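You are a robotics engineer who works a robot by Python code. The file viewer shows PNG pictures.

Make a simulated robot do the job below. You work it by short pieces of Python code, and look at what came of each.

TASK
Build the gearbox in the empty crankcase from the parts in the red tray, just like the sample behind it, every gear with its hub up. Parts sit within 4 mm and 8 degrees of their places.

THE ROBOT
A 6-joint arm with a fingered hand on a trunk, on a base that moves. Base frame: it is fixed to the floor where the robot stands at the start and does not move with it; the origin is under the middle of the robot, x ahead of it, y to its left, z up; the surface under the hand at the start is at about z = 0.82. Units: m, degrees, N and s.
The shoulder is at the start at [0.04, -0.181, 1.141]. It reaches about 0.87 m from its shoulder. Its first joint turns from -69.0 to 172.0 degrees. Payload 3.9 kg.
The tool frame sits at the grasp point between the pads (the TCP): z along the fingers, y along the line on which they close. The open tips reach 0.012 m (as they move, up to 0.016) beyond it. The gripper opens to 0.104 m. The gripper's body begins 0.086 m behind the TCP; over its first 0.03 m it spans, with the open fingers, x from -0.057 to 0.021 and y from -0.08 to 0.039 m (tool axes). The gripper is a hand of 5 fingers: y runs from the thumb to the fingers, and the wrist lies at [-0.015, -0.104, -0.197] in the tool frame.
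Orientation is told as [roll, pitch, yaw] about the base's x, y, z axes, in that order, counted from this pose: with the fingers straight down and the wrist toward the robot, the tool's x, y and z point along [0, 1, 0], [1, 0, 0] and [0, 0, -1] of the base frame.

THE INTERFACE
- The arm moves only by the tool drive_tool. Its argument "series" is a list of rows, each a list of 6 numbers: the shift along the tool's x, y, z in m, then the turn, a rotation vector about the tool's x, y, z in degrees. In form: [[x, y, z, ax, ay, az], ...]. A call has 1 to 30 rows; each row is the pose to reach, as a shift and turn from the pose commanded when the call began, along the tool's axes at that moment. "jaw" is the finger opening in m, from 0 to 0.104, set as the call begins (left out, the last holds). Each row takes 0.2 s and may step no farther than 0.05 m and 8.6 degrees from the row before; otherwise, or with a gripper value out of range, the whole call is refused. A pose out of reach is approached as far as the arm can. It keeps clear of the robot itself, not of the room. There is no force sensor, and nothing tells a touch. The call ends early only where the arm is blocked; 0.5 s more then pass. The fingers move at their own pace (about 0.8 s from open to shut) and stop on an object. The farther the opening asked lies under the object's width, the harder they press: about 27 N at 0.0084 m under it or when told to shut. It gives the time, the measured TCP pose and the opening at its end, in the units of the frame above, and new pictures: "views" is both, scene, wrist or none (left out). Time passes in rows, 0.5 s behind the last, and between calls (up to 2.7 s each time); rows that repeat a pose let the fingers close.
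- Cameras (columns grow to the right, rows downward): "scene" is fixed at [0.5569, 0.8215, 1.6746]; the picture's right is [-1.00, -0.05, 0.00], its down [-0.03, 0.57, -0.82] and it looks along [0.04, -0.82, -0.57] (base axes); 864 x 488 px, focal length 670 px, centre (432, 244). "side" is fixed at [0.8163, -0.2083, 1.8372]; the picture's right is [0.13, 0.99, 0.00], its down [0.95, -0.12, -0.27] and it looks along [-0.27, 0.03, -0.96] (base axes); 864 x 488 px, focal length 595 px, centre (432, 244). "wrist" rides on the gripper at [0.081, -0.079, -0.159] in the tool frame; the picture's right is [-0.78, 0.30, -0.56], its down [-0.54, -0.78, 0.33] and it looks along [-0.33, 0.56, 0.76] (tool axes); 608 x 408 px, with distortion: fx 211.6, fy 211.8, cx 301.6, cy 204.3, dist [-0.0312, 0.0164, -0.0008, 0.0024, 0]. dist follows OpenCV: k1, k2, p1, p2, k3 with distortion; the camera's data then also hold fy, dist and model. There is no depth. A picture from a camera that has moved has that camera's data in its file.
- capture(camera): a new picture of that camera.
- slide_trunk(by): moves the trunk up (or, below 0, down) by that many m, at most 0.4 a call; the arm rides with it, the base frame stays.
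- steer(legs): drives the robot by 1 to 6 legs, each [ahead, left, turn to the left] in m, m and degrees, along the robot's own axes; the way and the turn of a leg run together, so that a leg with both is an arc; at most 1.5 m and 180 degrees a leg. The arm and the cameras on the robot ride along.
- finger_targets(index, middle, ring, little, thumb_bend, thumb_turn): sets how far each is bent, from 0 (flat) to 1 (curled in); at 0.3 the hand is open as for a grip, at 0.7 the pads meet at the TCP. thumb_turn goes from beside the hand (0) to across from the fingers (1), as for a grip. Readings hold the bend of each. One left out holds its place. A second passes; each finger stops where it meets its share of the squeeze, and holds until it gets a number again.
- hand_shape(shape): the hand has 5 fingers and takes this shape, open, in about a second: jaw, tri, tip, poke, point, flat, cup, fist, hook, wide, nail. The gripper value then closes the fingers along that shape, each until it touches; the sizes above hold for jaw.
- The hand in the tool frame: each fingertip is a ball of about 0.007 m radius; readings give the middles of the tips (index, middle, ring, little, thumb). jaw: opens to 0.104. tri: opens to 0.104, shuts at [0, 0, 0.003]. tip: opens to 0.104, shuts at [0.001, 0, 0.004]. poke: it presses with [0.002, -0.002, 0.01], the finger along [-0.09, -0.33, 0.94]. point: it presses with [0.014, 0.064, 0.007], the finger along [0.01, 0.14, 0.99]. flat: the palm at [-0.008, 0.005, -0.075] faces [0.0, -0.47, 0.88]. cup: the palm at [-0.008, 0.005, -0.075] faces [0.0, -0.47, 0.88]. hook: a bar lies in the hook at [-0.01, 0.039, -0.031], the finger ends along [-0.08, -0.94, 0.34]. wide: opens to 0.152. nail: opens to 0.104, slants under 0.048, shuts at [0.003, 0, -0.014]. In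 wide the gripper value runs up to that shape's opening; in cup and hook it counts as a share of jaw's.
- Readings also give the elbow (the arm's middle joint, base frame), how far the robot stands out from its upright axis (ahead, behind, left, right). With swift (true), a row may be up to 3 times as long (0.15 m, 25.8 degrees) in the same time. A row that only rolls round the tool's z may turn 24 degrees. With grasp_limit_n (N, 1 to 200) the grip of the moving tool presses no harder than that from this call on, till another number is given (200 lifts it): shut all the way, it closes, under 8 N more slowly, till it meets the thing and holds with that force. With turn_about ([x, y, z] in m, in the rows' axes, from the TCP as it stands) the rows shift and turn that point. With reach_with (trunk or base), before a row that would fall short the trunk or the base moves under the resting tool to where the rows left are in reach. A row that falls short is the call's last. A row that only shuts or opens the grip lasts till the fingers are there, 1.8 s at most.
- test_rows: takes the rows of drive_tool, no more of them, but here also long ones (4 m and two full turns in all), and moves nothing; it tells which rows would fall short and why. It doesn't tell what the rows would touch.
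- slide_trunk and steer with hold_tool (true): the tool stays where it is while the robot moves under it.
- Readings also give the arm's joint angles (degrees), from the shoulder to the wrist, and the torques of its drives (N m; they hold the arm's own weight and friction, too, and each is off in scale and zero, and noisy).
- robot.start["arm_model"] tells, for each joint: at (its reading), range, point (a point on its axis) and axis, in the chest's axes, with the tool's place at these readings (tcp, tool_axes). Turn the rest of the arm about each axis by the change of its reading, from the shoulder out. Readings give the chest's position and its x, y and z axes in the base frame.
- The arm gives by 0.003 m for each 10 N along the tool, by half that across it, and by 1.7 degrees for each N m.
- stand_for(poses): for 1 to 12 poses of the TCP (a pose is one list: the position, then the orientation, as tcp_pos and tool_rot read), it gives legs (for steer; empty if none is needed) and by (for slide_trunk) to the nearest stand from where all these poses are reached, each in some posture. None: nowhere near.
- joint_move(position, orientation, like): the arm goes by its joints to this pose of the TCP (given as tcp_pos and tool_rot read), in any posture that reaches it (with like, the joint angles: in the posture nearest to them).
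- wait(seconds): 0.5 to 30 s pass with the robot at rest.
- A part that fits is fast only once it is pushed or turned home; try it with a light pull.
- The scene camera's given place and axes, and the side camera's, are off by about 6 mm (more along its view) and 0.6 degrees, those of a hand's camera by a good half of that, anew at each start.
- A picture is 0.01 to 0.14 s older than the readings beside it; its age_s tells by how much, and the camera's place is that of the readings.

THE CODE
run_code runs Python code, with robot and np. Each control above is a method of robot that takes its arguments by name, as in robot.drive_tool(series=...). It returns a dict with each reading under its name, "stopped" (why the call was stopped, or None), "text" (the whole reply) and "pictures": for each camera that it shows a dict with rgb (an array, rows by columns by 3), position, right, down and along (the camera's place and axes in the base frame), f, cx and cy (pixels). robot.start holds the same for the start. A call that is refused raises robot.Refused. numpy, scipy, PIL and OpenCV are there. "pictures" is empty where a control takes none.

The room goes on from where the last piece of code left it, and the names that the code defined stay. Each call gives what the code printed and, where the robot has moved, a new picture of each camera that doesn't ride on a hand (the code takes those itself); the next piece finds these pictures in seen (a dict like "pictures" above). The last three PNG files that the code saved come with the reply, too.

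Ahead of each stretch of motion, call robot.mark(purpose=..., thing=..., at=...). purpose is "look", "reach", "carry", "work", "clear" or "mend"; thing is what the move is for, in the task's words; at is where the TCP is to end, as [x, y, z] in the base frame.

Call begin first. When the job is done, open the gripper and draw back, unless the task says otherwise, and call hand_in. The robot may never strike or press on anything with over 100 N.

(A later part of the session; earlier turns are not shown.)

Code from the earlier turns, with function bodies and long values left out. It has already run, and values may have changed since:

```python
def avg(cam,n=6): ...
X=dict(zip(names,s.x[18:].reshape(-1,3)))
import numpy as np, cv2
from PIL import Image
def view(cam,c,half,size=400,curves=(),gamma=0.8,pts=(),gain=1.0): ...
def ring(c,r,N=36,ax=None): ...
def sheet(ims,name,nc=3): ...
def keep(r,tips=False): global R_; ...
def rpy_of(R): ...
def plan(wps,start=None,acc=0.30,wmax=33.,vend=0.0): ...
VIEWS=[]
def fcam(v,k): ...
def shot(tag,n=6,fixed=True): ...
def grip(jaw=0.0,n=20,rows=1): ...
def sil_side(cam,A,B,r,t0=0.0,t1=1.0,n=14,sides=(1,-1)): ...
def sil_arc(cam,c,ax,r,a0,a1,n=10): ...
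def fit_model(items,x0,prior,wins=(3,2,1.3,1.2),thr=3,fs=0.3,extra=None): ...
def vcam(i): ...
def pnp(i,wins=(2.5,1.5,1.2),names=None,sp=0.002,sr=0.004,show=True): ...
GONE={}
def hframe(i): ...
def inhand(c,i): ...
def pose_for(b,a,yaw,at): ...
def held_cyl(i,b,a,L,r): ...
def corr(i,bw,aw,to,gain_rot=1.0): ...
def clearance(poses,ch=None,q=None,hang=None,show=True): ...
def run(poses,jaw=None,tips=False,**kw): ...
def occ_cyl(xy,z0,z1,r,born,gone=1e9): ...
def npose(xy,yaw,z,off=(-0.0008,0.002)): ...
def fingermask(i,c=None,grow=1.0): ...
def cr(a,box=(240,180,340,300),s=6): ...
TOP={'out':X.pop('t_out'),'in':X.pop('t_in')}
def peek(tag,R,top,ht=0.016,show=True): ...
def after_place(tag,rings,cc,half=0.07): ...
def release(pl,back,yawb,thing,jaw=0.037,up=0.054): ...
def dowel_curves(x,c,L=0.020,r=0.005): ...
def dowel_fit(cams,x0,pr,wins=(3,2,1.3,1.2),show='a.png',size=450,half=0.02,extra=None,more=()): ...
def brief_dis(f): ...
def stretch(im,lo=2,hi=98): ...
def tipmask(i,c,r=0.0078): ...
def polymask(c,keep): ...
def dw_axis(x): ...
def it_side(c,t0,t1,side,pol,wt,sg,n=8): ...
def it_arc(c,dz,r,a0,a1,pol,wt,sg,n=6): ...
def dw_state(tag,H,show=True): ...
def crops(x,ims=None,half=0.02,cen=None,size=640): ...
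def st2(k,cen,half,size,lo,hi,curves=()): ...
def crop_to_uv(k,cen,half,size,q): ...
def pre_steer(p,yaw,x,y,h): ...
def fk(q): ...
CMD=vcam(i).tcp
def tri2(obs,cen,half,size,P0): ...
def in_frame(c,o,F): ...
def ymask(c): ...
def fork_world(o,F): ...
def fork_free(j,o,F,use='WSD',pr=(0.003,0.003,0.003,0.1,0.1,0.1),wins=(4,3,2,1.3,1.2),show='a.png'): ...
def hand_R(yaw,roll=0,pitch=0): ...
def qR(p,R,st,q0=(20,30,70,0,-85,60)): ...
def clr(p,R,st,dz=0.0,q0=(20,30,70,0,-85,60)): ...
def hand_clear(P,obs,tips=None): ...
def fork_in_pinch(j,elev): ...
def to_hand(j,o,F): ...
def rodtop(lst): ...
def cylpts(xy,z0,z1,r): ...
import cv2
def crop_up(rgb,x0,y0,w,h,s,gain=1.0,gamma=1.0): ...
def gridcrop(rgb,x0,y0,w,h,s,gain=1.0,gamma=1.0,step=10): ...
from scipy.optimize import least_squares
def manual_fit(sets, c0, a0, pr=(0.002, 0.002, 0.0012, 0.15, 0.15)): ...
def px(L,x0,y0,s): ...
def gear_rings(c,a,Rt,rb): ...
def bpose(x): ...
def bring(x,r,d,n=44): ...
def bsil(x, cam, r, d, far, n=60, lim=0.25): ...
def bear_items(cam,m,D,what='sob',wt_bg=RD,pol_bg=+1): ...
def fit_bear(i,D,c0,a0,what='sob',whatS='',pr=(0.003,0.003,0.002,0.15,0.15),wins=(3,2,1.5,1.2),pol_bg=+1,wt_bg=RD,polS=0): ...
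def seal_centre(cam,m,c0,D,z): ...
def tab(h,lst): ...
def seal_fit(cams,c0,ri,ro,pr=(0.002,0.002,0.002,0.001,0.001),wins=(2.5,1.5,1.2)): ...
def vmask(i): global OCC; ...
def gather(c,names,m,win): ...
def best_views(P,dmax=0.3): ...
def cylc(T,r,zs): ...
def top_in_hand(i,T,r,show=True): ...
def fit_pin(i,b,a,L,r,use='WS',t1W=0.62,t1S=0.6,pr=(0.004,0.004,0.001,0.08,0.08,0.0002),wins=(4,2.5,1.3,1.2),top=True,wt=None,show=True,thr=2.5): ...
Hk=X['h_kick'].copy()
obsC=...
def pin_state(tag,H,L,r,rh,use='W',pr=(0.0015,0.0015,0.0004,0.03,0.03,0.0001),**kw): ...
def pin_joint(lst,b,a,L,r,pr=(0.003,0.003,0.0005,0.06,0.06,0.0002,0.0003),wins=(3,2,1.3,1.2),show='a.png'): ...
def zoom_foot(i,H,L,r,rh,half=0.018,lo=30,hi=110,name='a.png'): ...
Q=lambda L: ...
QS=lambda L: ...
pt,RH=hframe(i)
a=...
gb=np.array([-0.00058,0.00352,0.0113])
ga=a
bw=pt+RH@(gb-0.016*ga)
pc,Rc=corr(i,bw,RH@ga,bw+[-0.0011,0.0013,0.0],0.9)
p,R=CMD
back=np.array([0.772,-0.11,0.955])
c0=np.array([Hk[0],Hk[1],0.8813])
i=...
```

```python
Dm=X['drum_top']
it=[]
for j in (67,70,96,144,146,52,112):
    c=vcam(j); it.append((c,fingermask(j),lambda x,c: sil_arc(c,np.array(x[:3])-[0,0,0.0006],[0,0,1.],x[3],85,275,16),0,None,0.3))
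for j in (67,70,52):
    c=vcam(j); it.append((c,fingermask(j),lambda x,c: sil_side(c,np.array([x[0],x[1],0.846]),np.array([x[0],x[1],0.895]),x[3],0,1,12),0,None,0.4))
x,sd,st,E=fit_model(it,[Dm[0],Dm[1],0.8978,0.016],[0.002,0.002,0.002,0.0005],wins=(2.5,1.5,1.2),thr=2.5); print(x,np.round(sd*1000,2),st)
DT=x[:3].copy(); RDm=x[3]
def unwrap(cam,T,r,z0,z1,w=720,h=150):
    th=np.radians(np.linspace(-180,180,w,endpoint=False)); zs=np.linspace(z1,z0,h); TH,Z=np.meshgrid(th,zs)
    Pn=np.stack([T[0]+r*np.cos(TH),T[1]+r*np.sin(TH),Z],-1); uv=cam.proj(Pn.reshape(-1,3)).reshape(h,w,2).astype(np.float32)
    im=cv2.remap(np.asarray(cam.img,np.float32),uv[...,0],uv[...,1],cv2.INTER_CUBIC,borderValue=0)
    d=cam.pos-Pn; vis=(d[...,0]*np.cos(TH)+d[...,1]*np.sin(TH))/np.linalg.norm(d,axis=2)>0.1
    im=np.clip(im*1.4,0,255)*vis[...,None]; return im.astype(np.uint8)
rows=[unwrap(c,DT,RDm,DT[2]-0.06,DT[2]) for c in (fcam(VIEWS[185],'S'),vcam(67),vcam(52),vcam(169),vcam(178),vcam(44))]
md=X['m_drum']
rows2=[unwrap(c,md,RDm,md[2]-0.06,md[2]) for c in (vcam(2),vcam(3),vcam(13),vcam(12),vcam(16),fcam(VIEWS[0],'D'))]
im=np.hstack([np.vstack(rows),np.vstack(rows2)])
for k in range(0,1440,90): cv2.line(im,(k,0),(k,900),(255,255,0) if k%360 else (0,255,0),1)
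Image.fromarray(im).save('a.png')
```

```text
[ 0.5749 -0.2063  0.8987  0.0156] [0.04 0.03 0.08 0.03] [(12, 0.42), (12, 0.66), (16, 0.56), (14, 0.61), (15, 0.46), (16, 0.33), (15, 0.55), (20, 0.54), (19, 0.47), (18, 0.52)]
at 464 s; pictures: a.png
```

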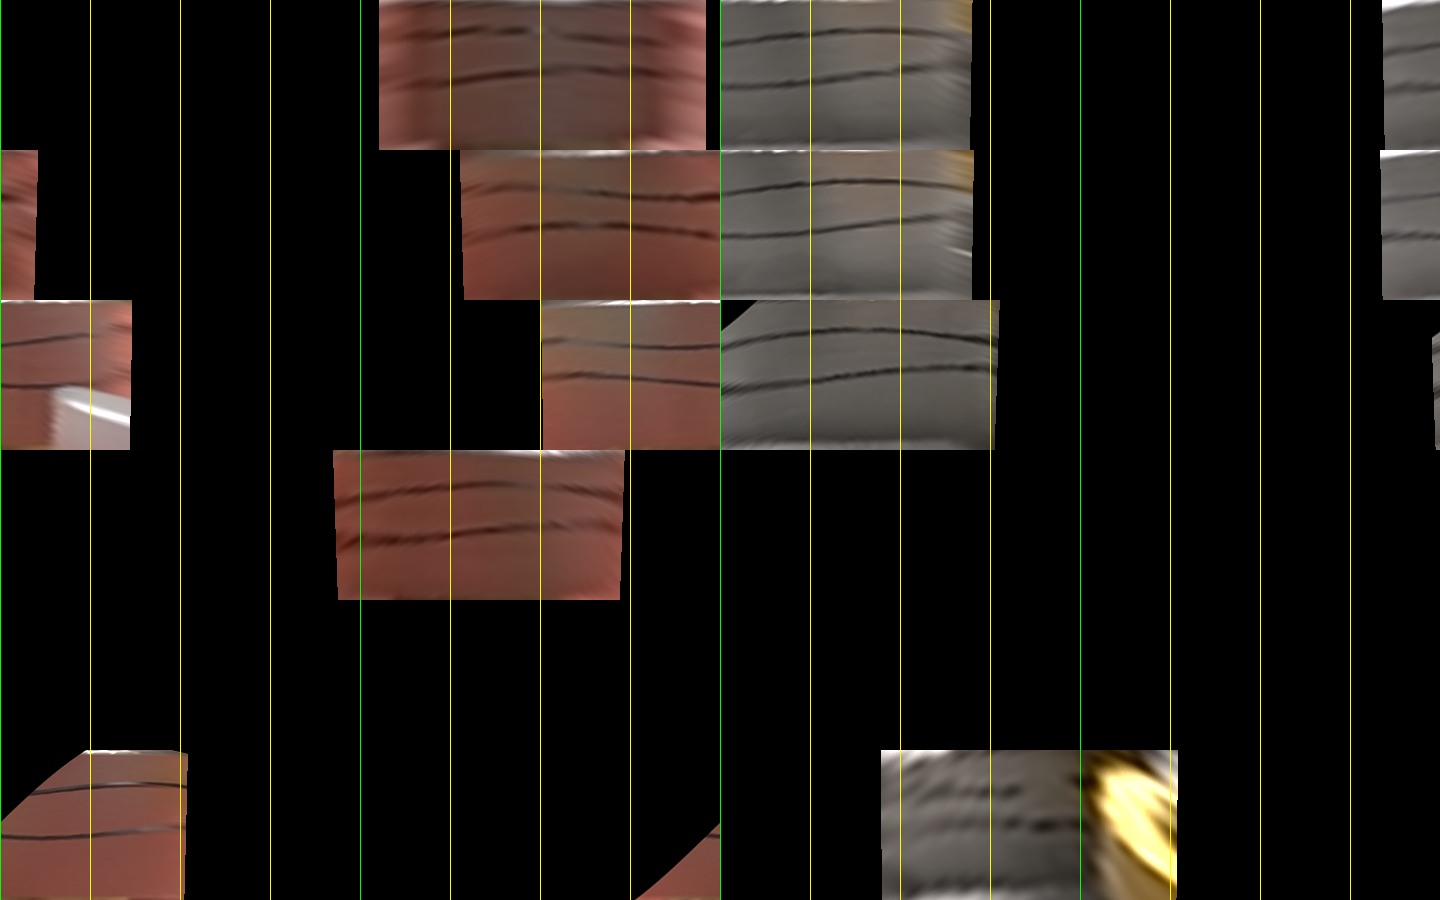

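```python
def groove_pts(cam,T,r,zlo,zhi,lim=55):
    d=cam.pos-T; t0=np.degrees(np.arctan2(d[1],d[0])); out=[]
    from scipy.ndimage import map_coordinates, gaussian_filter1d
    g=np.asarray(cam.img,float).mean(2)
    for th in np.radians(t0+np.linspace(-lim,lim,23)):
        zs=np.arange(zlo,zhi,0.0001); uv=cam.proj(np.c_[np.full(len(zs),T[0]+r*np.cos(th)),np.full(len(zs),T[1]+r*np.sin(th)),zs])
        if uv.min()<2 or uv[:,0].max()>g.shape[1]-3 or uv[:,1].max()>g.shape[0]-3: continue
        p=map_coordinates(g,[uv[:,1],uv[:,0]],order=3); p=gaussian_filter1d(p,4)-gaussian_filter1d(p,25); k=p.argmin()
        if p[k]<-3 and 5<k<len(zs)-5: out.append((th,zs[k]))
    return np.array(out)
def groove_phase(cams,T,r):
    data=[(groove_pts(c,T,r,T[2]-0.023,T[2]-0.008),groove_pts(c,T,r,T[2]-0.040,T[2]-0.023)) for c in cams]
    def f(x):
        o=[]
        for k,(u,l) in enumerate(data):
            if len(u): o.append(u[:,1]-(T[2]+x[0]+x[5+k]+x[2]*np.cos(2*(u[:,0]-x[3]))))
            if len(l): o.append(l[:,1]-(T[2]+x[1]+x[5+k]+x[2]*np.cos(2*(l[:,0]-x[3]-x[4]))))
        return np.r_[np.concatenate(o)/0.0003,x[5:]/0.001]
    s=least_squares(f,np.r_[-0.016,-0.031,0.003,np.radians(68),np.radians(40),np.zeros(len(cams))],loss='soft_l1',x_scale=np.r_[1e-3,1e-3,1e-3,0.1,0.1,np.full(len(cams),1e-3)])
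    print(np.round(s.x[:3]*1000,2),np.round(np.degrees(s.x[3:5]),1),np.round(s.x[5:]*1000,2),round(float(np.median(np.abs(s.fun))),2)); return s.x
gT=groove_phase([fcam(VIEWS[185],'S'),vcam(67),vcam(70),vcam(52),vcam(169),vcam(44)],DT,0.016)
it=[]
for j in (2,3,13):
    c=vcam(j); it.append((c,None,lambda x,c: sil_arc(c,np.array(x[:3])-[0,0,0.0006],[0,0,1.],0.0158,85,275,16),0,None,0.3)); it.append((c,None,lambda x,c: sil_side(c,np.array([x[0],x[1],0.885]),np.array([x[0],x[1],0.92]),0.0158,0,1,12),0,None,0.4))
x,sd,st,E=fit_model(it,md,[0.002,0.002,0.001],wins=(2.5,1.5,1.2),thr=2.5); print(x,st)
gM=groove_phase([vcam(2),vcam(3),vcam(13)],x,0.016)
ang=lambda d: np.degrees(np.arctan2(d[1],d[0]))
rot=ang(X['h_kick']-X['h_in'])-ang(X['m_kick']-X['m_in']); rot2=ang(X['h_dA']-X['h_dB'])-ang(X['m_dA']-X['m_dB']); print(rot,rot2)
print('turn needed',(np.degrees(gM[3]+gM[4]/2-gT[3]-gT[4]/2)+rot2)%180)
for yw in (-40,-34,-25): print(yw,[clr(np.array([DT[0],DT[1],z]),hand_R(yw),(0.0263,-0.0355,30.6)) for z in (0.885,0.93)])
for yw in (52,60,68): print(yw,[clr(np.array([0.7274,0.0279,z]),hand_R(yw),(0.0263,-0.0355,30.6),q0=(38,10,65,10,-66,-3)) for z in (0.915,1.0)])
```

```text
[-15.96 -31.88   2.52] [65.3 46.2] [ 1.48 -0.21 -0.24 -0.16  0.13 -0.39] 0.71
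[ 0.4224 -0.0208  0.9258] [(11, 0.39), (24, 0.42), (12, 0.34), (24, 0.57), (7, 0.52), (12, 0.66)]
[-14.89 -30.69   3.07] [68.9 36.4] [-0.26 -0.66  1.35] 0.65
-88.75860685812611 -88.15684265971754
turn needed 90.5382873695299
-40 [([1, 21, 105, -14, -93, 70], {}), ([3, 24, 111, -11, -101, 69], {})]
-34 [([-2, 23, 107, -11, -90, 67], {}), ([0, 26, 113, -8, -98, 66], {})]
-25 [([-5, 27, 109, -6, -85, 62], {}), ([-3, 31, 116, -2, -93, 63], {})]
52 [([42, 13, 61, 27, -71, -29], {}), ([46, 14, 70, 27, -83, -24], {})]
60 [([45, 14, 57, 33, -72, -39], {}), ([48, 15, 67, 32, -84, -33], {})]
68 [([49, 15, 51, 37, -74, -49], {}), ([51, 16, 62, 37, -86, -41], {})]
at 464 s; pictures: none, as the robot has not moved
```

```python
X['drum_top']=DT.copy()
robot.mark(purpose='reach',thing='selector drum',at=[0.575,-0.205,0.890])
r=keep(robot.hand_shape(shape='tri')); print(r['stopped'],R_['fingertips'])
yaw=-36
pp=npose(DT,yaw,0.918,off=(0.0005,-0.0022))
P=plan([(np.array([0.64,-0.195,0.952]),-30,0.22,0.035),(np.array([pp[0]+0.004,pp[1]+0.001,0.934]),yaw,0.1,0.010),(pp+[0,0.001,0],yaw,0.07)],acc=0.35)
clearance(P)
for p,R in P: print(np.round(p,3),end=' ')
```

```text
t 464.8 tcp [0.7703, -0.1129, 0.9571] [0.4, -0.1, -7.9] w 0.0953 stop None q [38.3, 18.6, 67.6, -3.5, -74.1, 31.1] base [0.0263, -0.0355, 30.6] chest z 1.308
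None [[0.007, 0.0548, 0.0032], [-0.009, 0.0538, 0.0049], [-0.0256, -0.0075, -0.0558], [-0.0364, -0.0073, -0.0631], [0.0015, -0.0571, 0.0022]]
rows 10 err 0.0 qmin [  1.  19.  68. -10. -99.  32.] qmax [ 38.  26. 111.  -4. -74.  67.] qend [  1.  24. 110. -10. -97.  67.] near {}
[ 0.765 -0.114  0.955] [ 0.748 -0.125  0.954] [ 0.721 -0.143  0.954] [ 0.686 -0.165  0.953] [ 0.653 -0.186  0.952] [ 0.626 -0.196  0.947] [ 0.606 -0.2    0.942] [ 0.588 -0.202  0.936] [ 0.578 -0.203  0.925] [ 0.576 -0.203  0.918]
at 465 s; pictures: scene, side
```

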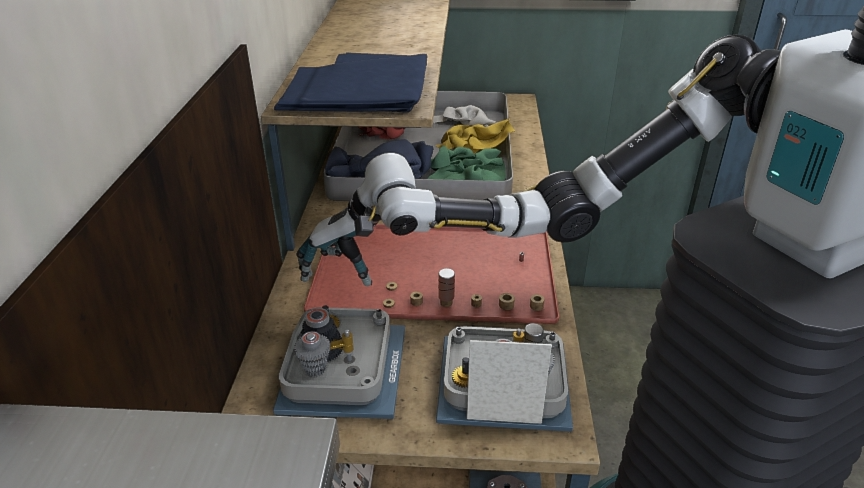

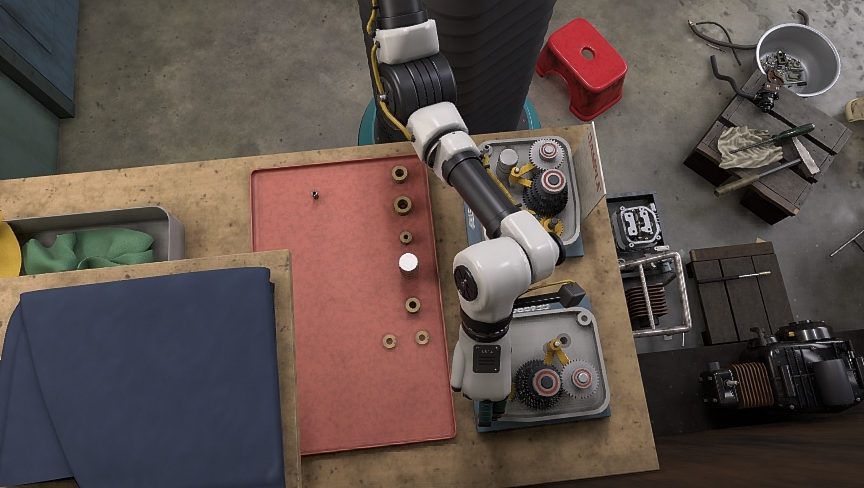

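```python
pp=npose(DT,yaw,0.918,off=(0.0003,-0.0006))
P=plan([(np.array([0.64,-0.195,0.952]),-30,0.22,0.035),(np.array([pp[0]+0.004,pp[1]+0.001,0.934]),yaw,0.1,0.010),(pp+[0,0.001,0],yaw,0.07)],acc=0.35)
run(P,jaw=0.05,tips=True,grasp_limit_n=28)
def drum_in_hand(i,T,r=0.0158,show=True):
    c=vcam(i); m=fingermask(i); pt,RH=hframe(i)
    it=[(c,m,lambda x,c: sil_arc(c,np.array([x[0],x[1],T[2]-0.0006]),[0,0,1.],r,80,280,20),0,None,0.3),
        (c,m,lambda x,c: sil_side(c,np.array([x[0],x[1],T[2]-0.05]),np.array([x[0],x[1],T[2]-0.002]),r,0,1,14),0,None,0.4)]
    x,sd,st,E=fit_model(it,T[:2],[0.002,0.002],wins=(2.5,1.5,1.2),thr=2.5); cc=np.r_[x,T[2]]
    print('  real',np.round(pt,4),'-cmd',np.round((pt-CMD[0])*1000,1),'top vs X',np.round((cc-T)*1000,2),st,'in hand',np.round(RH.T@(cc-pt)*1000,2),'tips',np.round(np.array(VIEWS[i]['tips'])[[0,1,4]]*1000,1).tolist())
    if show: sheet([view(k,cc-[0,0,0.02],0.055,640,cylc(cc,r,(cc[2],cc[2]-0.056)),gain=1.2,pts=(np.vstack(E) if k is c else ())) for k in (c,fcam(VIEWS[i],'S'))],'a.png',2)
    return cc
v=shot('pre_drum',6); i=len(VIEWS)-1; pnp(i); cc=drum_in_hand(i,DT)
```

```text
t 469.8 tcp [0.5741, -0.2052, 0.9181] [0.4, 0.1, -35.8] w 0.0496 stop None q [0.4, 24.4, 111.4, -9.9, -96.8, 67.2] base [0.0263, -0.0355, 30.6] chest z 1.3083
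bend [0.5, 0.51, 0.95, 0.96, 0.51, 1.0] tips [[0.0092, 0.0326, 0.0036], [-0.0089, 0.0322, 0.0039], [-0.025, -0.0067, -0.0549], [-0.0372, -0.0081, -0.0605], [-0.0003, -0.033, 0.0023]]
  off cmd mm [-0.9 -0.5  0.1] deg [ 0.38 -0.15  0.2 ]
  view 186 pre_drum settled [ 0.5757 -0.2048  0.9157] [  0.4    0.17 -35.82] off cmd mm [ 0.7 -0.1 -2.3]
  pnp 186 mm [-0.56 -1.18  0.48] deg [-0.07  0.02 -0.01] sd [0.62 0.59 1.  ] {'ringA': (32, 0.1), 'ringB': (32, 0.13)}
  real [ 0.5751 -0.206   0.9162] -cmd [ 0.1 -1.3 -1.8] top vs X [-0.4   0.84  0.  ] [(16, 0.54), (26, 0.47)] in hand [ -0.74  -0.05 -17.45] tips [[9.2, 32.6, 3.6], [-8.9, 32.2, 3.9], [-0.3, -33.0, 2.3]]
at 470 s; pictures: scene, side, a.png
```

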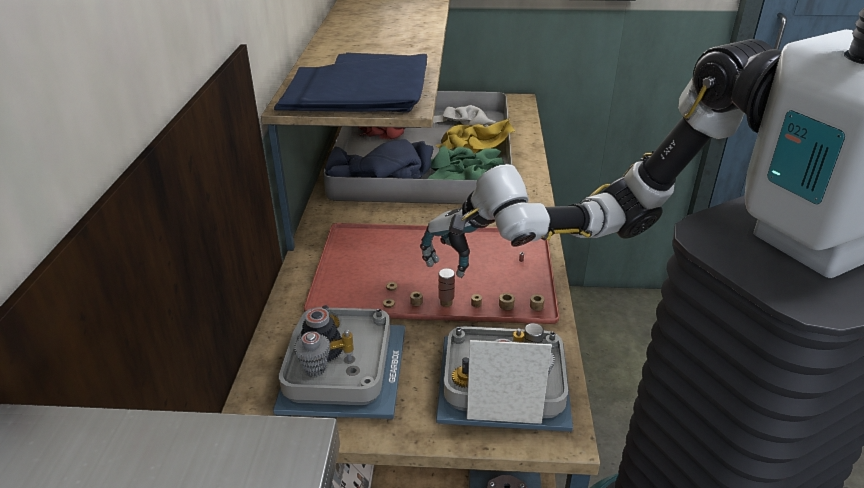

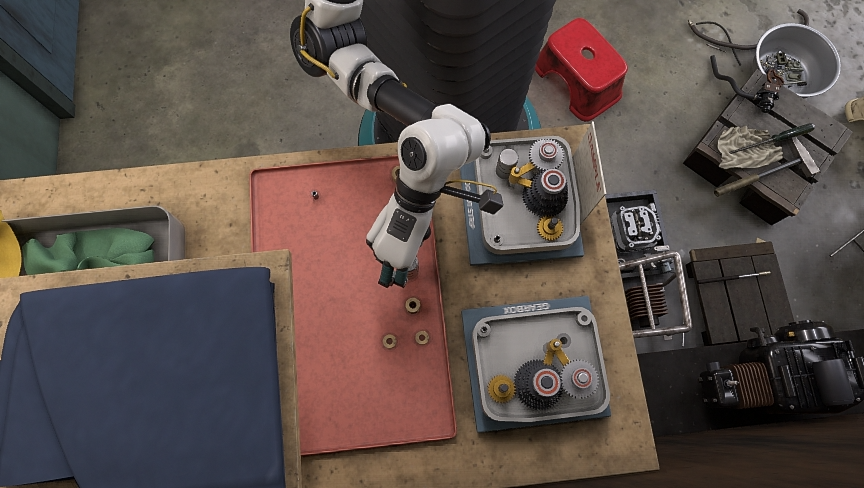

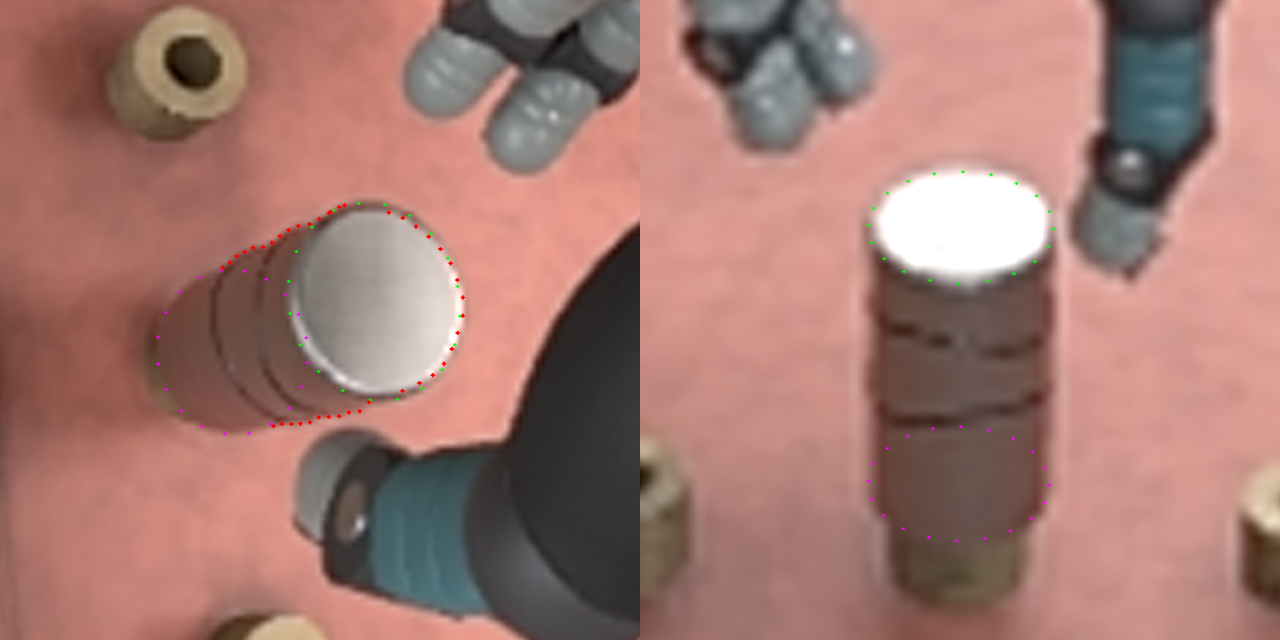

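```python
p,R=CMD
t=np.array([p[0]-0.0003,p[1]-0.0003,0.8893])
run(plan([(t,R,0.06)],acc=0.2))
grip(0.019,28,rows=3)
v=shot('grip_drum',6); i=len(VIEWS)-1; pnp(i); cc=drum_in_hand(i,DT)
```

```text
t 471.0 tcp [0.5744, -0.2059, 0.8901] [0.3, 0.1, -35.8] w 0.0496 stop None q [-0.8, 22.6, 107.6, -11.7, -92.1, 67.9] base [0.0263, -0.0355, 30.6] chest z 1.3083
  off cmd mm [-0.3 -0.9  0.8] deg [ 0.3  -0.09  0.2 ]
t 472.7 tcp [0.5747, -0.206, 0.8902] [0.3, 0.1, -35.8] w 0.0249 stop None q [-0.8, 22.6, 107.6, -11.7, -92.1, 67.9] base [0.0263, -0.0355, 30.6] chest z 1.3083
bend [0.61, 0.61, 1.0, 1.0, 0.6, 1.0] tips [[0.0092, 0.0174, 0.004], [-0.0087, 0.0204, 0.0044], [-0.0256, -0.0067, -0.0642], [-0.0363, -0.0063, -0.0685], [0.0004, -0.0199, 0.0035]]
  view 187 grip_drum settled [ 0.5745 -0.2051  0.8891] [  0.29   0.26 -35.85] off cmd mm [-0.2 -0.1 -0.2]
  pnp 187 mm [ 1.03 -0.42  0.39] deg [-0.05 -0.01  0.03] sd [0.54 0.5  0.88] {'ringA': (32, 0.05), 'ringB': (32, 0.1)}
  real [ 0.5755 -0.2056  0.8895] -cmd [ 0.8 -0.6  0.2] top vs X [0.45 0.11 0.  ] [(1, 0.0), (8, 0.32)] in hand [ 0.21 -0.62  9.22] tips [[9.2, 17.4, 4.0], [-8.7, 20.4, 4.4], [0.4, -19.9, 3.5]]
at 473 s; pictures: scene, side, a.png
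```

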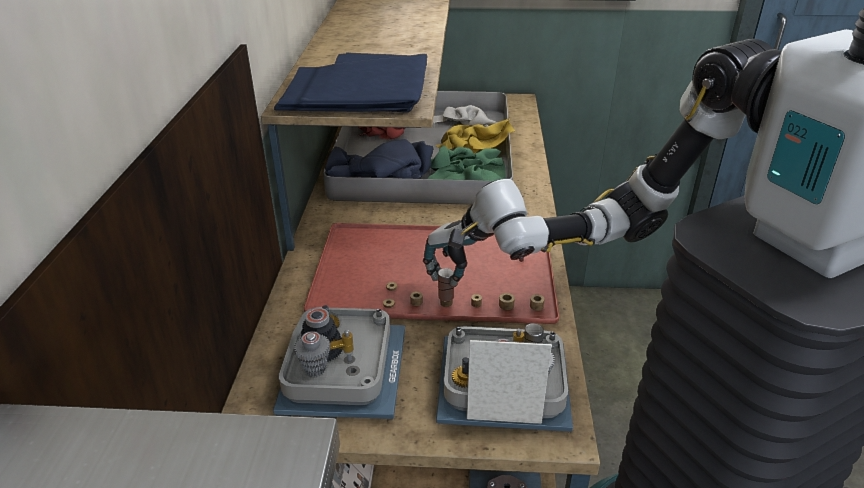

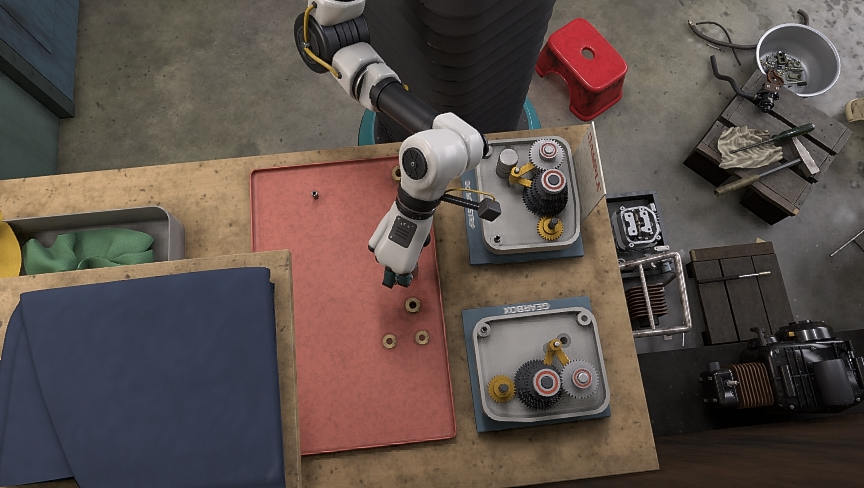

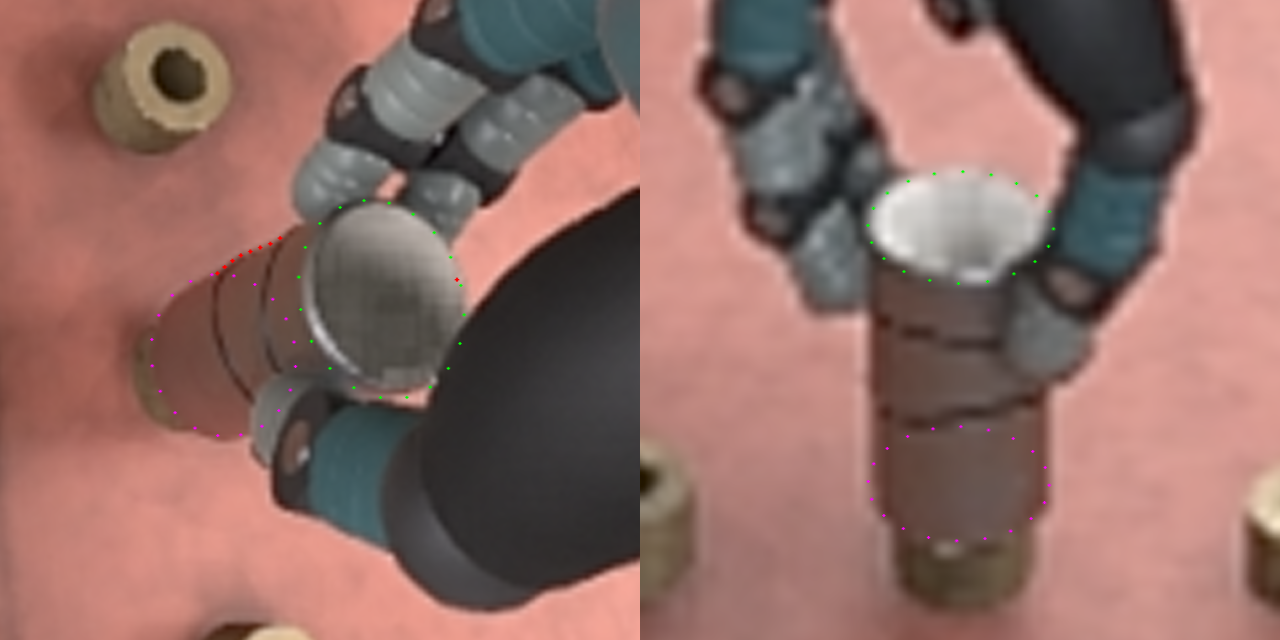

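```python
robot.mark(purpose='carry',thing='selector drum',at=[0.7274,0.0279,0.915])
GONE['drum_top']=len(VIEWS)
pt,RH=hframe(i); Ld=0.076
b=RH.T@(np.r_[cc[:2],DT[2]-Ld]-pt); a=RH.T@np.array([0,0,1.]); print(b,a)
p,R=CMD
run([(p+[0,0.0003*min(1,dz/0.01),dz],R) for dz in (0.003,0.008,0.015,0.023,0.031,0.038)],tips=True)
v=shot('lift_drum',10); i=len(VIEWS)-1; v['held']=held_cyl(i,b,a,Ld,0.018); pnp(i); v['S']=avg('scene',12); print(R_['joint torques'])
pt,RH=hframe(i); bw=pt+RH@b; T_=bw+Ld*(RH@a)
rg=cylc(T_,0.0158,(T_[2],T_[2]-0.056))+cylc(T_,0.006,(T_[2]-Ld,))
sheet([view(k,T_-[0,0,0.04],0.06,700,rg,gain=1.2) for k in (vcam(i),fcam(v,'S'))],'a.png',2)
```

```text
[ 0.0005 -0.001  -0.0668] [-0.004   0.0044  1.    ]
t 474.4 tcp [0.5768, -0.2054, 0.9278] [0.4, 0.1, -35.7] w 0.024 stop None q [1.4, 25.0, 112.2, -9.3, -98.5, 66.7] base [0.0263, -0.0355, 30.6] chest z 1.3083
bend [0.62, 0.61, 1.0, 1.0, 0.6, 1.0] tips [[0.0092, 0.0174, 0.004], [-0.0093, 0.0191, 0.0037], [-0.0242, -0.0036, -0.0652], [-0.0369, -0.0056, -0.0697], [0.0004, -0.0199, 0.0035]]
  off cmd mm [ 2.1 -0.7  0.5] deg [ 0.38 -0.15  0.3 ]
  view 188 lift_drum settled [ 0.5777 -0.2054  0.9256] [  0.38   0.21 -35.8 ] off cmd mm [ 3.  -0.7 -1.7]
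  pnp 188 mm [-0.13  0.16  1.09] deg [-0.04 -0.01 -0.02] sd [0.62 0.57 0.99] {'ringA': (32, 0.04), 'ringB': (32, 0.1)}
[9.55, 7.09, -0.64, 6.7, -1.55, 0.49, 0.06]
at 474 s; pictures: scene, side, a.png
```

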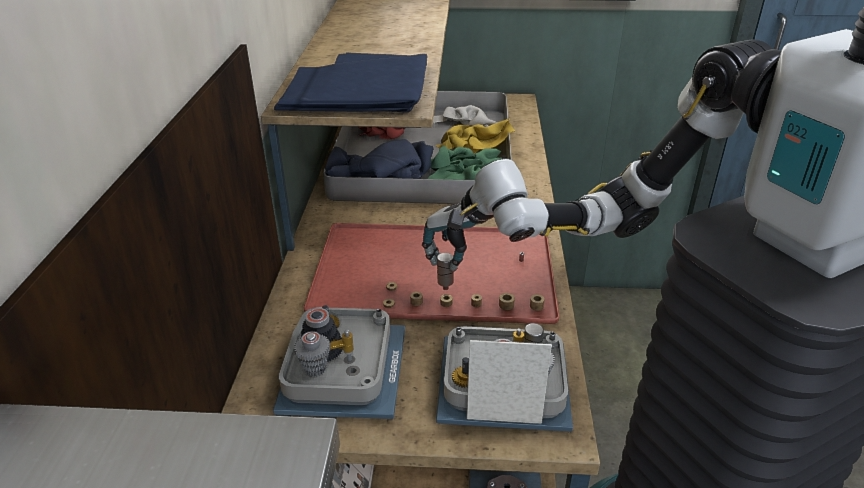

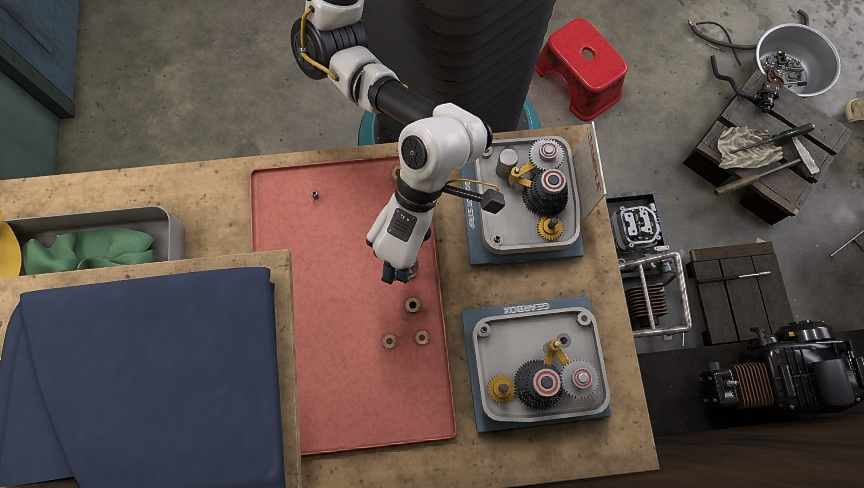

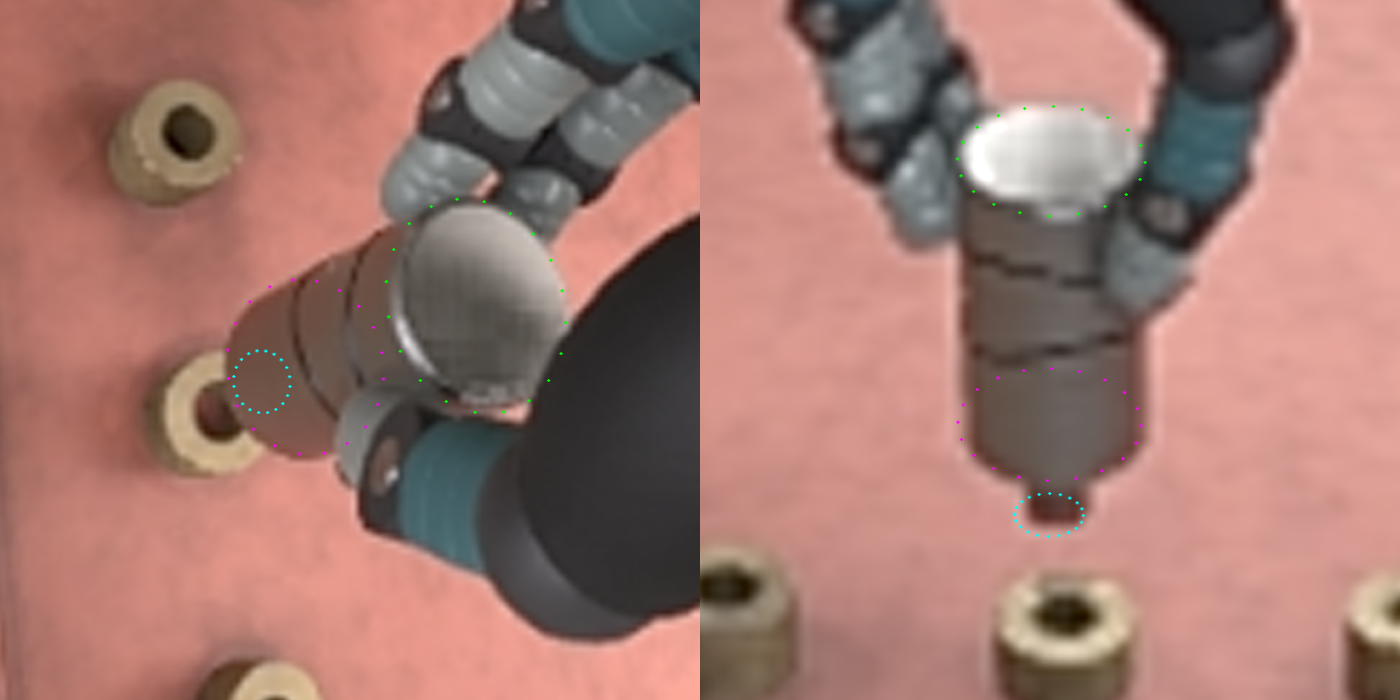

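```python
def drum_geo(x):
    a=np.array([x[3],x[4],1.]); a/=np.linalg.norm(a); t=np.array(x[:3]); return t,a
def fit_drum(lst,x0,pr,wins=(3,2,1.3,1.2),show='a.png',size=640):
    # x: top(3), tilt(2), Lb, Lt, drW, drS
    it=[]; cams=[]
    for i,k,what,wt in lst:
        c=vcam(i) if k=='W' else fcam(VIEWS[i],k); m=fingermask(i,c,0.9); c=inhand(c,i); cams.append(c); sg=0.3 if k=='W' else 0.3; n0=len(it); q=7 if k=='W' else 8
        G=drum_geo
        if 's' in what: it.append((c,m,(lambda x,c,q=q: sil_side(c,G(x)[0]-(x[5]-0.002)*G(x)[1],G(x)[0]-0.003*G(x)[1],0.016+x[q],0,1,22)),0,wt,sg))
        if 'b' in what: it.append((c,m,(lambda x,c,q=q: sil_arc(c,G(x)[0]-x[5]*G(x)[1],G(x)[1],0.016+x[q],-75,75,16)),0,wt,sg))
        if 't' in what: it.append((c,None if k=='W' else m,(lambda x,c,q=q: sil_arc(c,G(x)[0]-0.0006*G(x)[1],G(x)[1],0.016+x[q],80,200 if c.dist is not None and np.any(c.dist) else 280,16)),0,None,sg*1.5))
        if 'f' in what:
            it.append((c,m,(lambda x,c,q=q: sil_side(c,G(x)[0]-(x[6]-0.001)*G(x)[1],G(x)[0]-(x[6]-0.005)*G(x)[1],0.0058+x[q],0,1,4)),0,wt,sg))
            it.append((c,m,(lambda x,c,q=q: sil_arc(c,G(x)[0]-(x[6]-0.0005)*G(x)[1],G(x)[1],0.0056+x[q],-60,60,6)),0,wt,sg))
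        c.rng=(n0,len(it))
    x,sd,st,E=fit_model(it,x0,pr,wins=wins,thr=2.0); t,a=drum_geo(x)
    print('  top',np.round(t*1000,2),'tilt',np.round(np.degrees(x[3:5]),2),'L',np.round(x[5:]*1000,2),'foot',np.round((t-x[6]*a)*1000,2),'sd',np.round(sd[:3]*1000,2),np.round(np.degrees(sd[3:5]),2),st)
    if show: sheet([view(c,t-0.04*a,0.055,size,[ring(t,0.016,30,a),ring(t-x[5]*a,0.016,30,a),ring(t-x[6]*a,0.006,16,a)],gain=1.25,pts=np.vstack(E[c.rng[0]:c.rng[1]])) for c in cams],show,min(3,len(cams)))
    return x
x0=np.r_[b+Ld*a,a[0],a[1],0.057,0.075,0,0]
xd=fit_drum([(i,'W','sbt',None),(i,'S','sbtf',None)],x0,[0.002,0.002,0.0008,0.04,0.04,0.002,0.002,0.0003,0.0004])
```

```text
top [ 0.56 -0.3   9.65] tilt [0.84 1.43] L [58.15 75.59  0.05 -0.08] foot [ -0.55  -2.18 -65.91] sd [0.42 0.42 0.51] [0.47 0.46] [(16, 0.27), (16, 0.19), (12, 0.52), (24, 0.13), (15, 0.17), (5, 0.13), (8, 0.14), (6, 0.1)]
at 474 s; pictures: a.png
```

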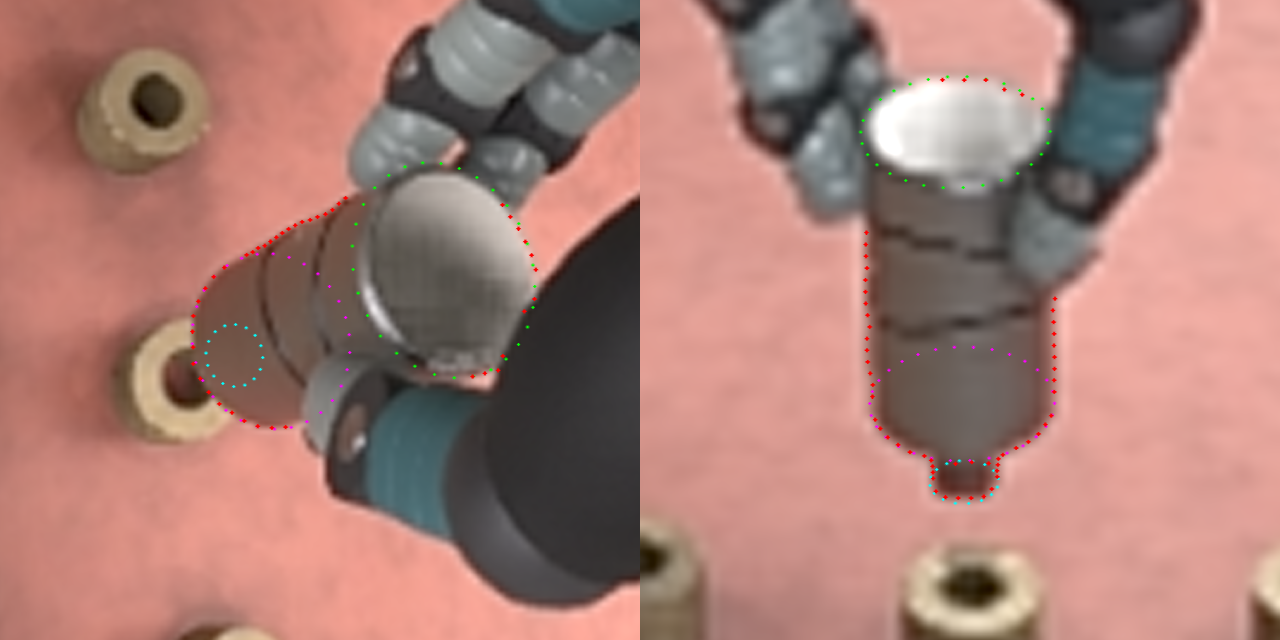

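```python
t,a=drum_geo(xd); Ld=xd[6]; b=t-Ld*a
Hd=X['h_drum'].copy()
pa,Ra=pose_for(b,a,56,Hd+[-0.001,0.0026,0.010]); print(pa)
P=plan([(np.array([0.61,-0.16,0.968]),-18,0.14,0.03),(np.array([0.672,0.005,0.972]),42,0.14,0.03),(np.array([pa[0]-0.008,pa[1]+0.004,0.962]),Ra,0.08,0.01),(pa,Ra,0.05)],acc=0.18)
clearance(P,hang=(0.066,0.016))
for p,R in P:
    RH_=R@np.array([[0,1,0],[1,0,0],[0,0,-1.]]); f=p+RH_@b
    print(np.round(p,3),round(rpy_of(R)[2]),'foot z',round(f[2],3),'to rod',round(np.linalg.norm(f[:2]-TOP['rod'][:2]),3))
print(hand_clear(P+[(np.array([pa[0]+0.001,pa[1]-0.0026,0.9145]),Ra)],obsC))
```

```text
[0.7257 0.0305 0.9412]
rows 19 err 0.0 qmin [  2.  14.  62. -10. -98. -32.] qmax [ 44.  24. 112.  32. -75.  65.] qend [ 44.  14.  62.  32. -75. -32.] near {}
[ 0.578 -0.201  0.931] -35 foot z 0.865 to rod 0.26
[ 0.584 -0.193  0.938] -31 foot z 0.872 to rod 0.25
[ 0.594 -0.18   0.949] -26 foot z 0.884 to rod 0.234
[ 0.605 -0.164  0.961] -20 foot z 0.895 to rod 0.214
[ 0.615 -0.146  0.967] -13 foot z 0.901 to rod 0.194
[ 0.622 -0.129  0.969] -7 foot z 0.903 to rod 0.176
[ 0.629 -0.11   0.969] 0 foot z 0.903 to rod 0.158
[ 0.635 -0.092  0.97 ] 7 foot z 0.904 to rod 0.14
[ 0.642 -0.074  0.97 ] 13 foot z 0.904 to rod 0.123
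[ 0.649 -0.056  0.971] 20 foot z 0.905 to rod 0.106
[ 0.656 -0.038  0.971] 26 foot z 0.905 to rod 0.091
[ 0.663 -0.02   0.971] 33 foot z 0.905 to rod 0.077
[ 0.672 -0.003  0.971] 39 foot z 0.905 to rod 0.064
[0.685 0.012 0.969] 46 foot z 0.903 to rod 0.051
[0.698 0.022 0.966] 50 foot z 0.9 to rod 0.042
[0.711 0.03  0.963] 54 foot z 0.897 to rod 0.037
[0.72  0.033 0.955] 56 foot z 0.889 to rod 0.035
[0.724 0.031 0.946] 56 foot z 0.88 to rod 0.032
[0.726 0.03  0.941] 56 foot z 0.875 to rod 0.03
[(0.136, 0), (0.127, 0), (0.116, 0), (0.104, 0), (0.094, 0), (0.086, 0), (0.08, 0), (0.077, 1), (0.076, 1), (0.081, 1), (0.07, 1), (0.058, 1), (0.048, 1), (0.041, 1), (0.038, 1), (0.039, 4), (0.028, 4), (0.02, 4), (0.015, 5), (-0.008, 5)]
at 474 s; pictures: none, as the robot has not moved
```

```python
ims=[]
for j in (150,165,185,186):
    c=fcam(VIEWS[j],'S'); pt,RH=hframe(j); cu=[]
    for xt in (-0.009,-0.025,-0.040):
        g=[pt+RH@np.array([y,xt,z]) for y in np.arange(-0.01,0.041,0.01) for z in (0.02,0.03,0.04)]
        cu.append(np.array(g))
    ims.append(view(c,pt+RH@np.array([0.015,-0.02,0.03]),0.055,640,cu,gain=1.5))
sheet(ims,'a.png',2)
```

```text
at 474 s; pictures: a.png
```

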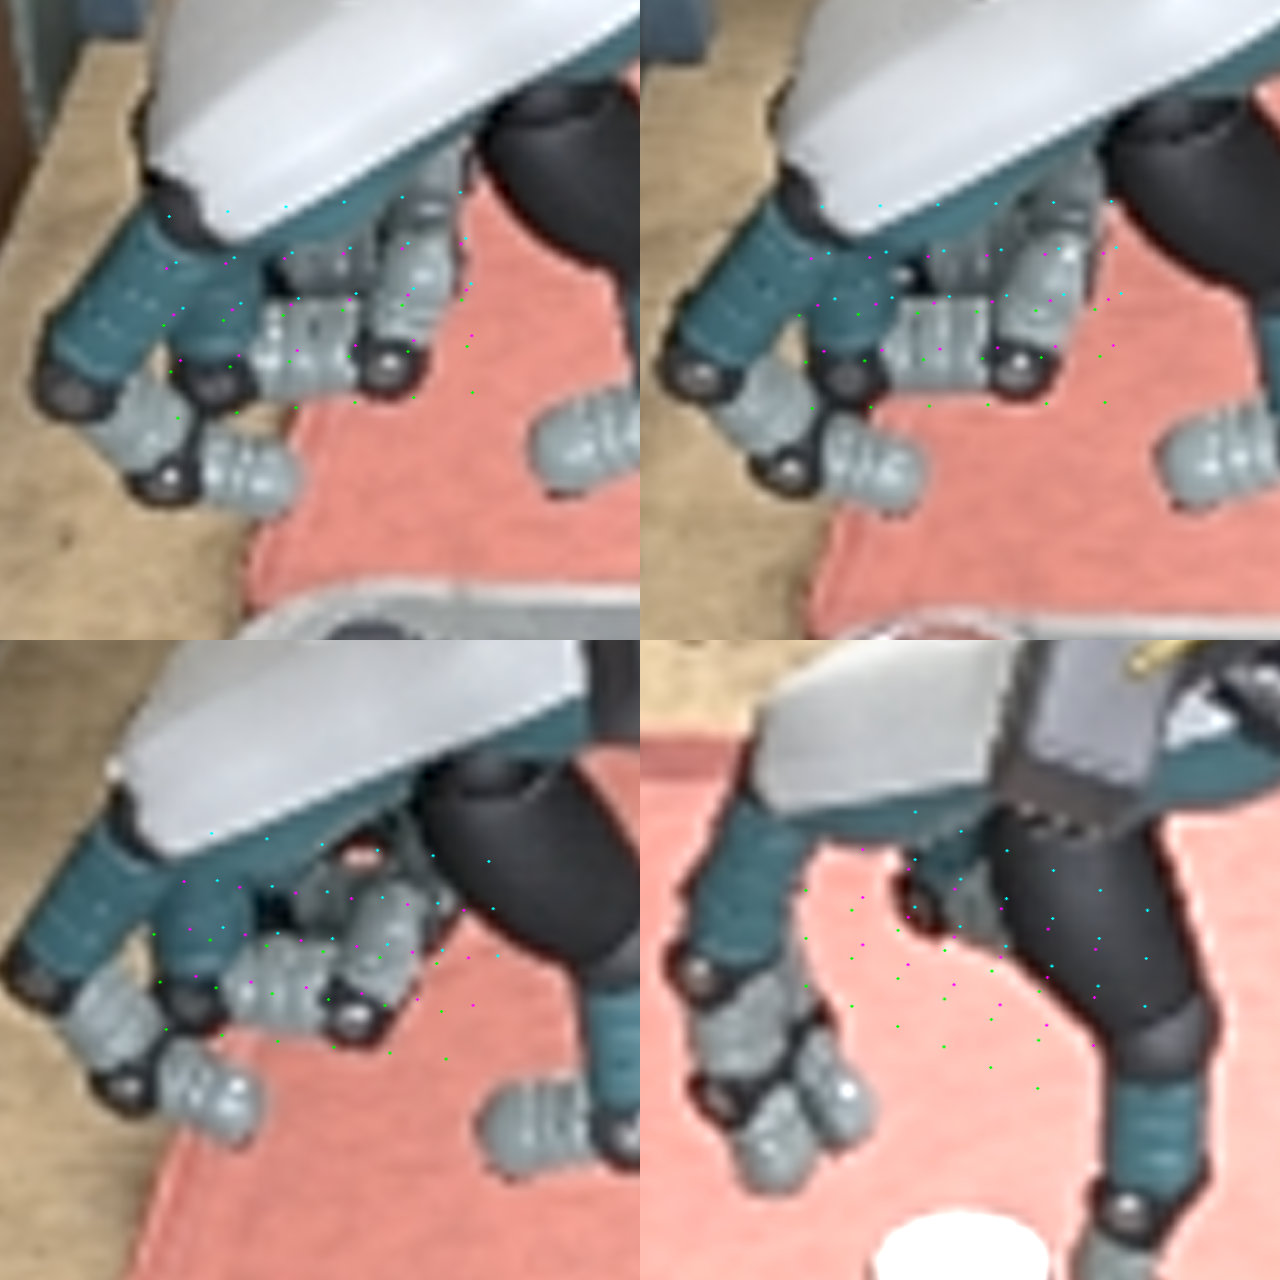

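```python
run(P,tips=True)
def held_drum(i,x):
    pt,RH=hframe(i); t,a=drum_geo(x)
    return [np.vstack([ring(t,0.0175,14,a),ring(t-x[5]*a,0.0175,14,a)])@RH.T+pt,np.vstack([ring(t-x[5]*a,0.0075,10,a),ring(t-x[6]*a,0.0075,10,a)])@RH.T+pt]
v=shot('over_drum',10); i=len(VIEWS)-1; v['held']=held_drum(i,xd); pnp(i); v['S']=avg('scene',12)
A,B=VIEWS[i-1]['W'],v['W']; bx=(215,185,335,305)
Image.fromarray(np.clip(np.hstack([cr(A,bx,5),cr(B,bx,5)]),0,255).astype(np.uint8)).save('b.png')
pt,RH=hframe(i); t,a=drum_geo(xd); print('real',np.round(pt,4),'-cmd',np.round((pt-CMD[0])*1000,1),'foot-hole',np.round((pt+RH@b-Hd)*1000,2))
rg=[r_@RH.T+pt for r_ in (ring(t,0.016,30,a),ring(t-xd[5]*a,0.016,30,a),ring(t-xd[6]*a,0.006,16,a))]+[ring(Hd,0.006,16),ring(Hd,0.012,30)]
sheet([view(k,Hd+[0,0,0.035],0.06,700,rg,gain=1.3) for k in (vcam(i),fcam(v,'S'))],'a.png',2)
Image.fromarray(np.clip(v['W']['fl']*1.2,0,255).astype(np.uint8)).resize((1216,816)).save('c.png')
```

```text
t 479.3 tcp [0.7252, 0.0291, 0.9424] [1.5, -1.1, 55.8] w 0.0242 stop None q [42.9, 14.7, 65.2, 31.7, -76.0, -30.5] base [0.0263, -0.0355, 30.6] chest z 1.3077
bend [0.62, 0.61, 1.0, 1.0, 0.6, 1.0] tips [[0.0092, 0.0174, 0.004], [-0.0082, 0.0195, 0.0028], [-0.0242, -0.0036, -0.0652], [-0.0369, -0.0056, -0.0697], [0.0004, -0.0199, 0.0035]]
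  off cmd mm [-0.5 -1.4  1.2] deg [ 0.26 -0.09 -0.19]
  view 189 over_drum settled [0.7259 0.0298 0.9425] [ 1.36 -0.87 55.8 ] off cmd mm [ 0.2 -0.7  1.3]
  pnp 189 mm [-0.52 -1.45 -1.7 ] deg [ 0.05 -0.05 -0.06] sd [0.2  0.21 0.22] {'h_drum': (14, 0.08), 'h_dB': (32, 0.07), 'bLp': (18, 0.13)}
real [0.7254 0.0284 0.9408] -cmd [-0.3 -2.1 -0.4] foot-hole [-1.17  0.52  9.61]
at 479 s; pictures: scene, side, b.png, a.png, c.png
```

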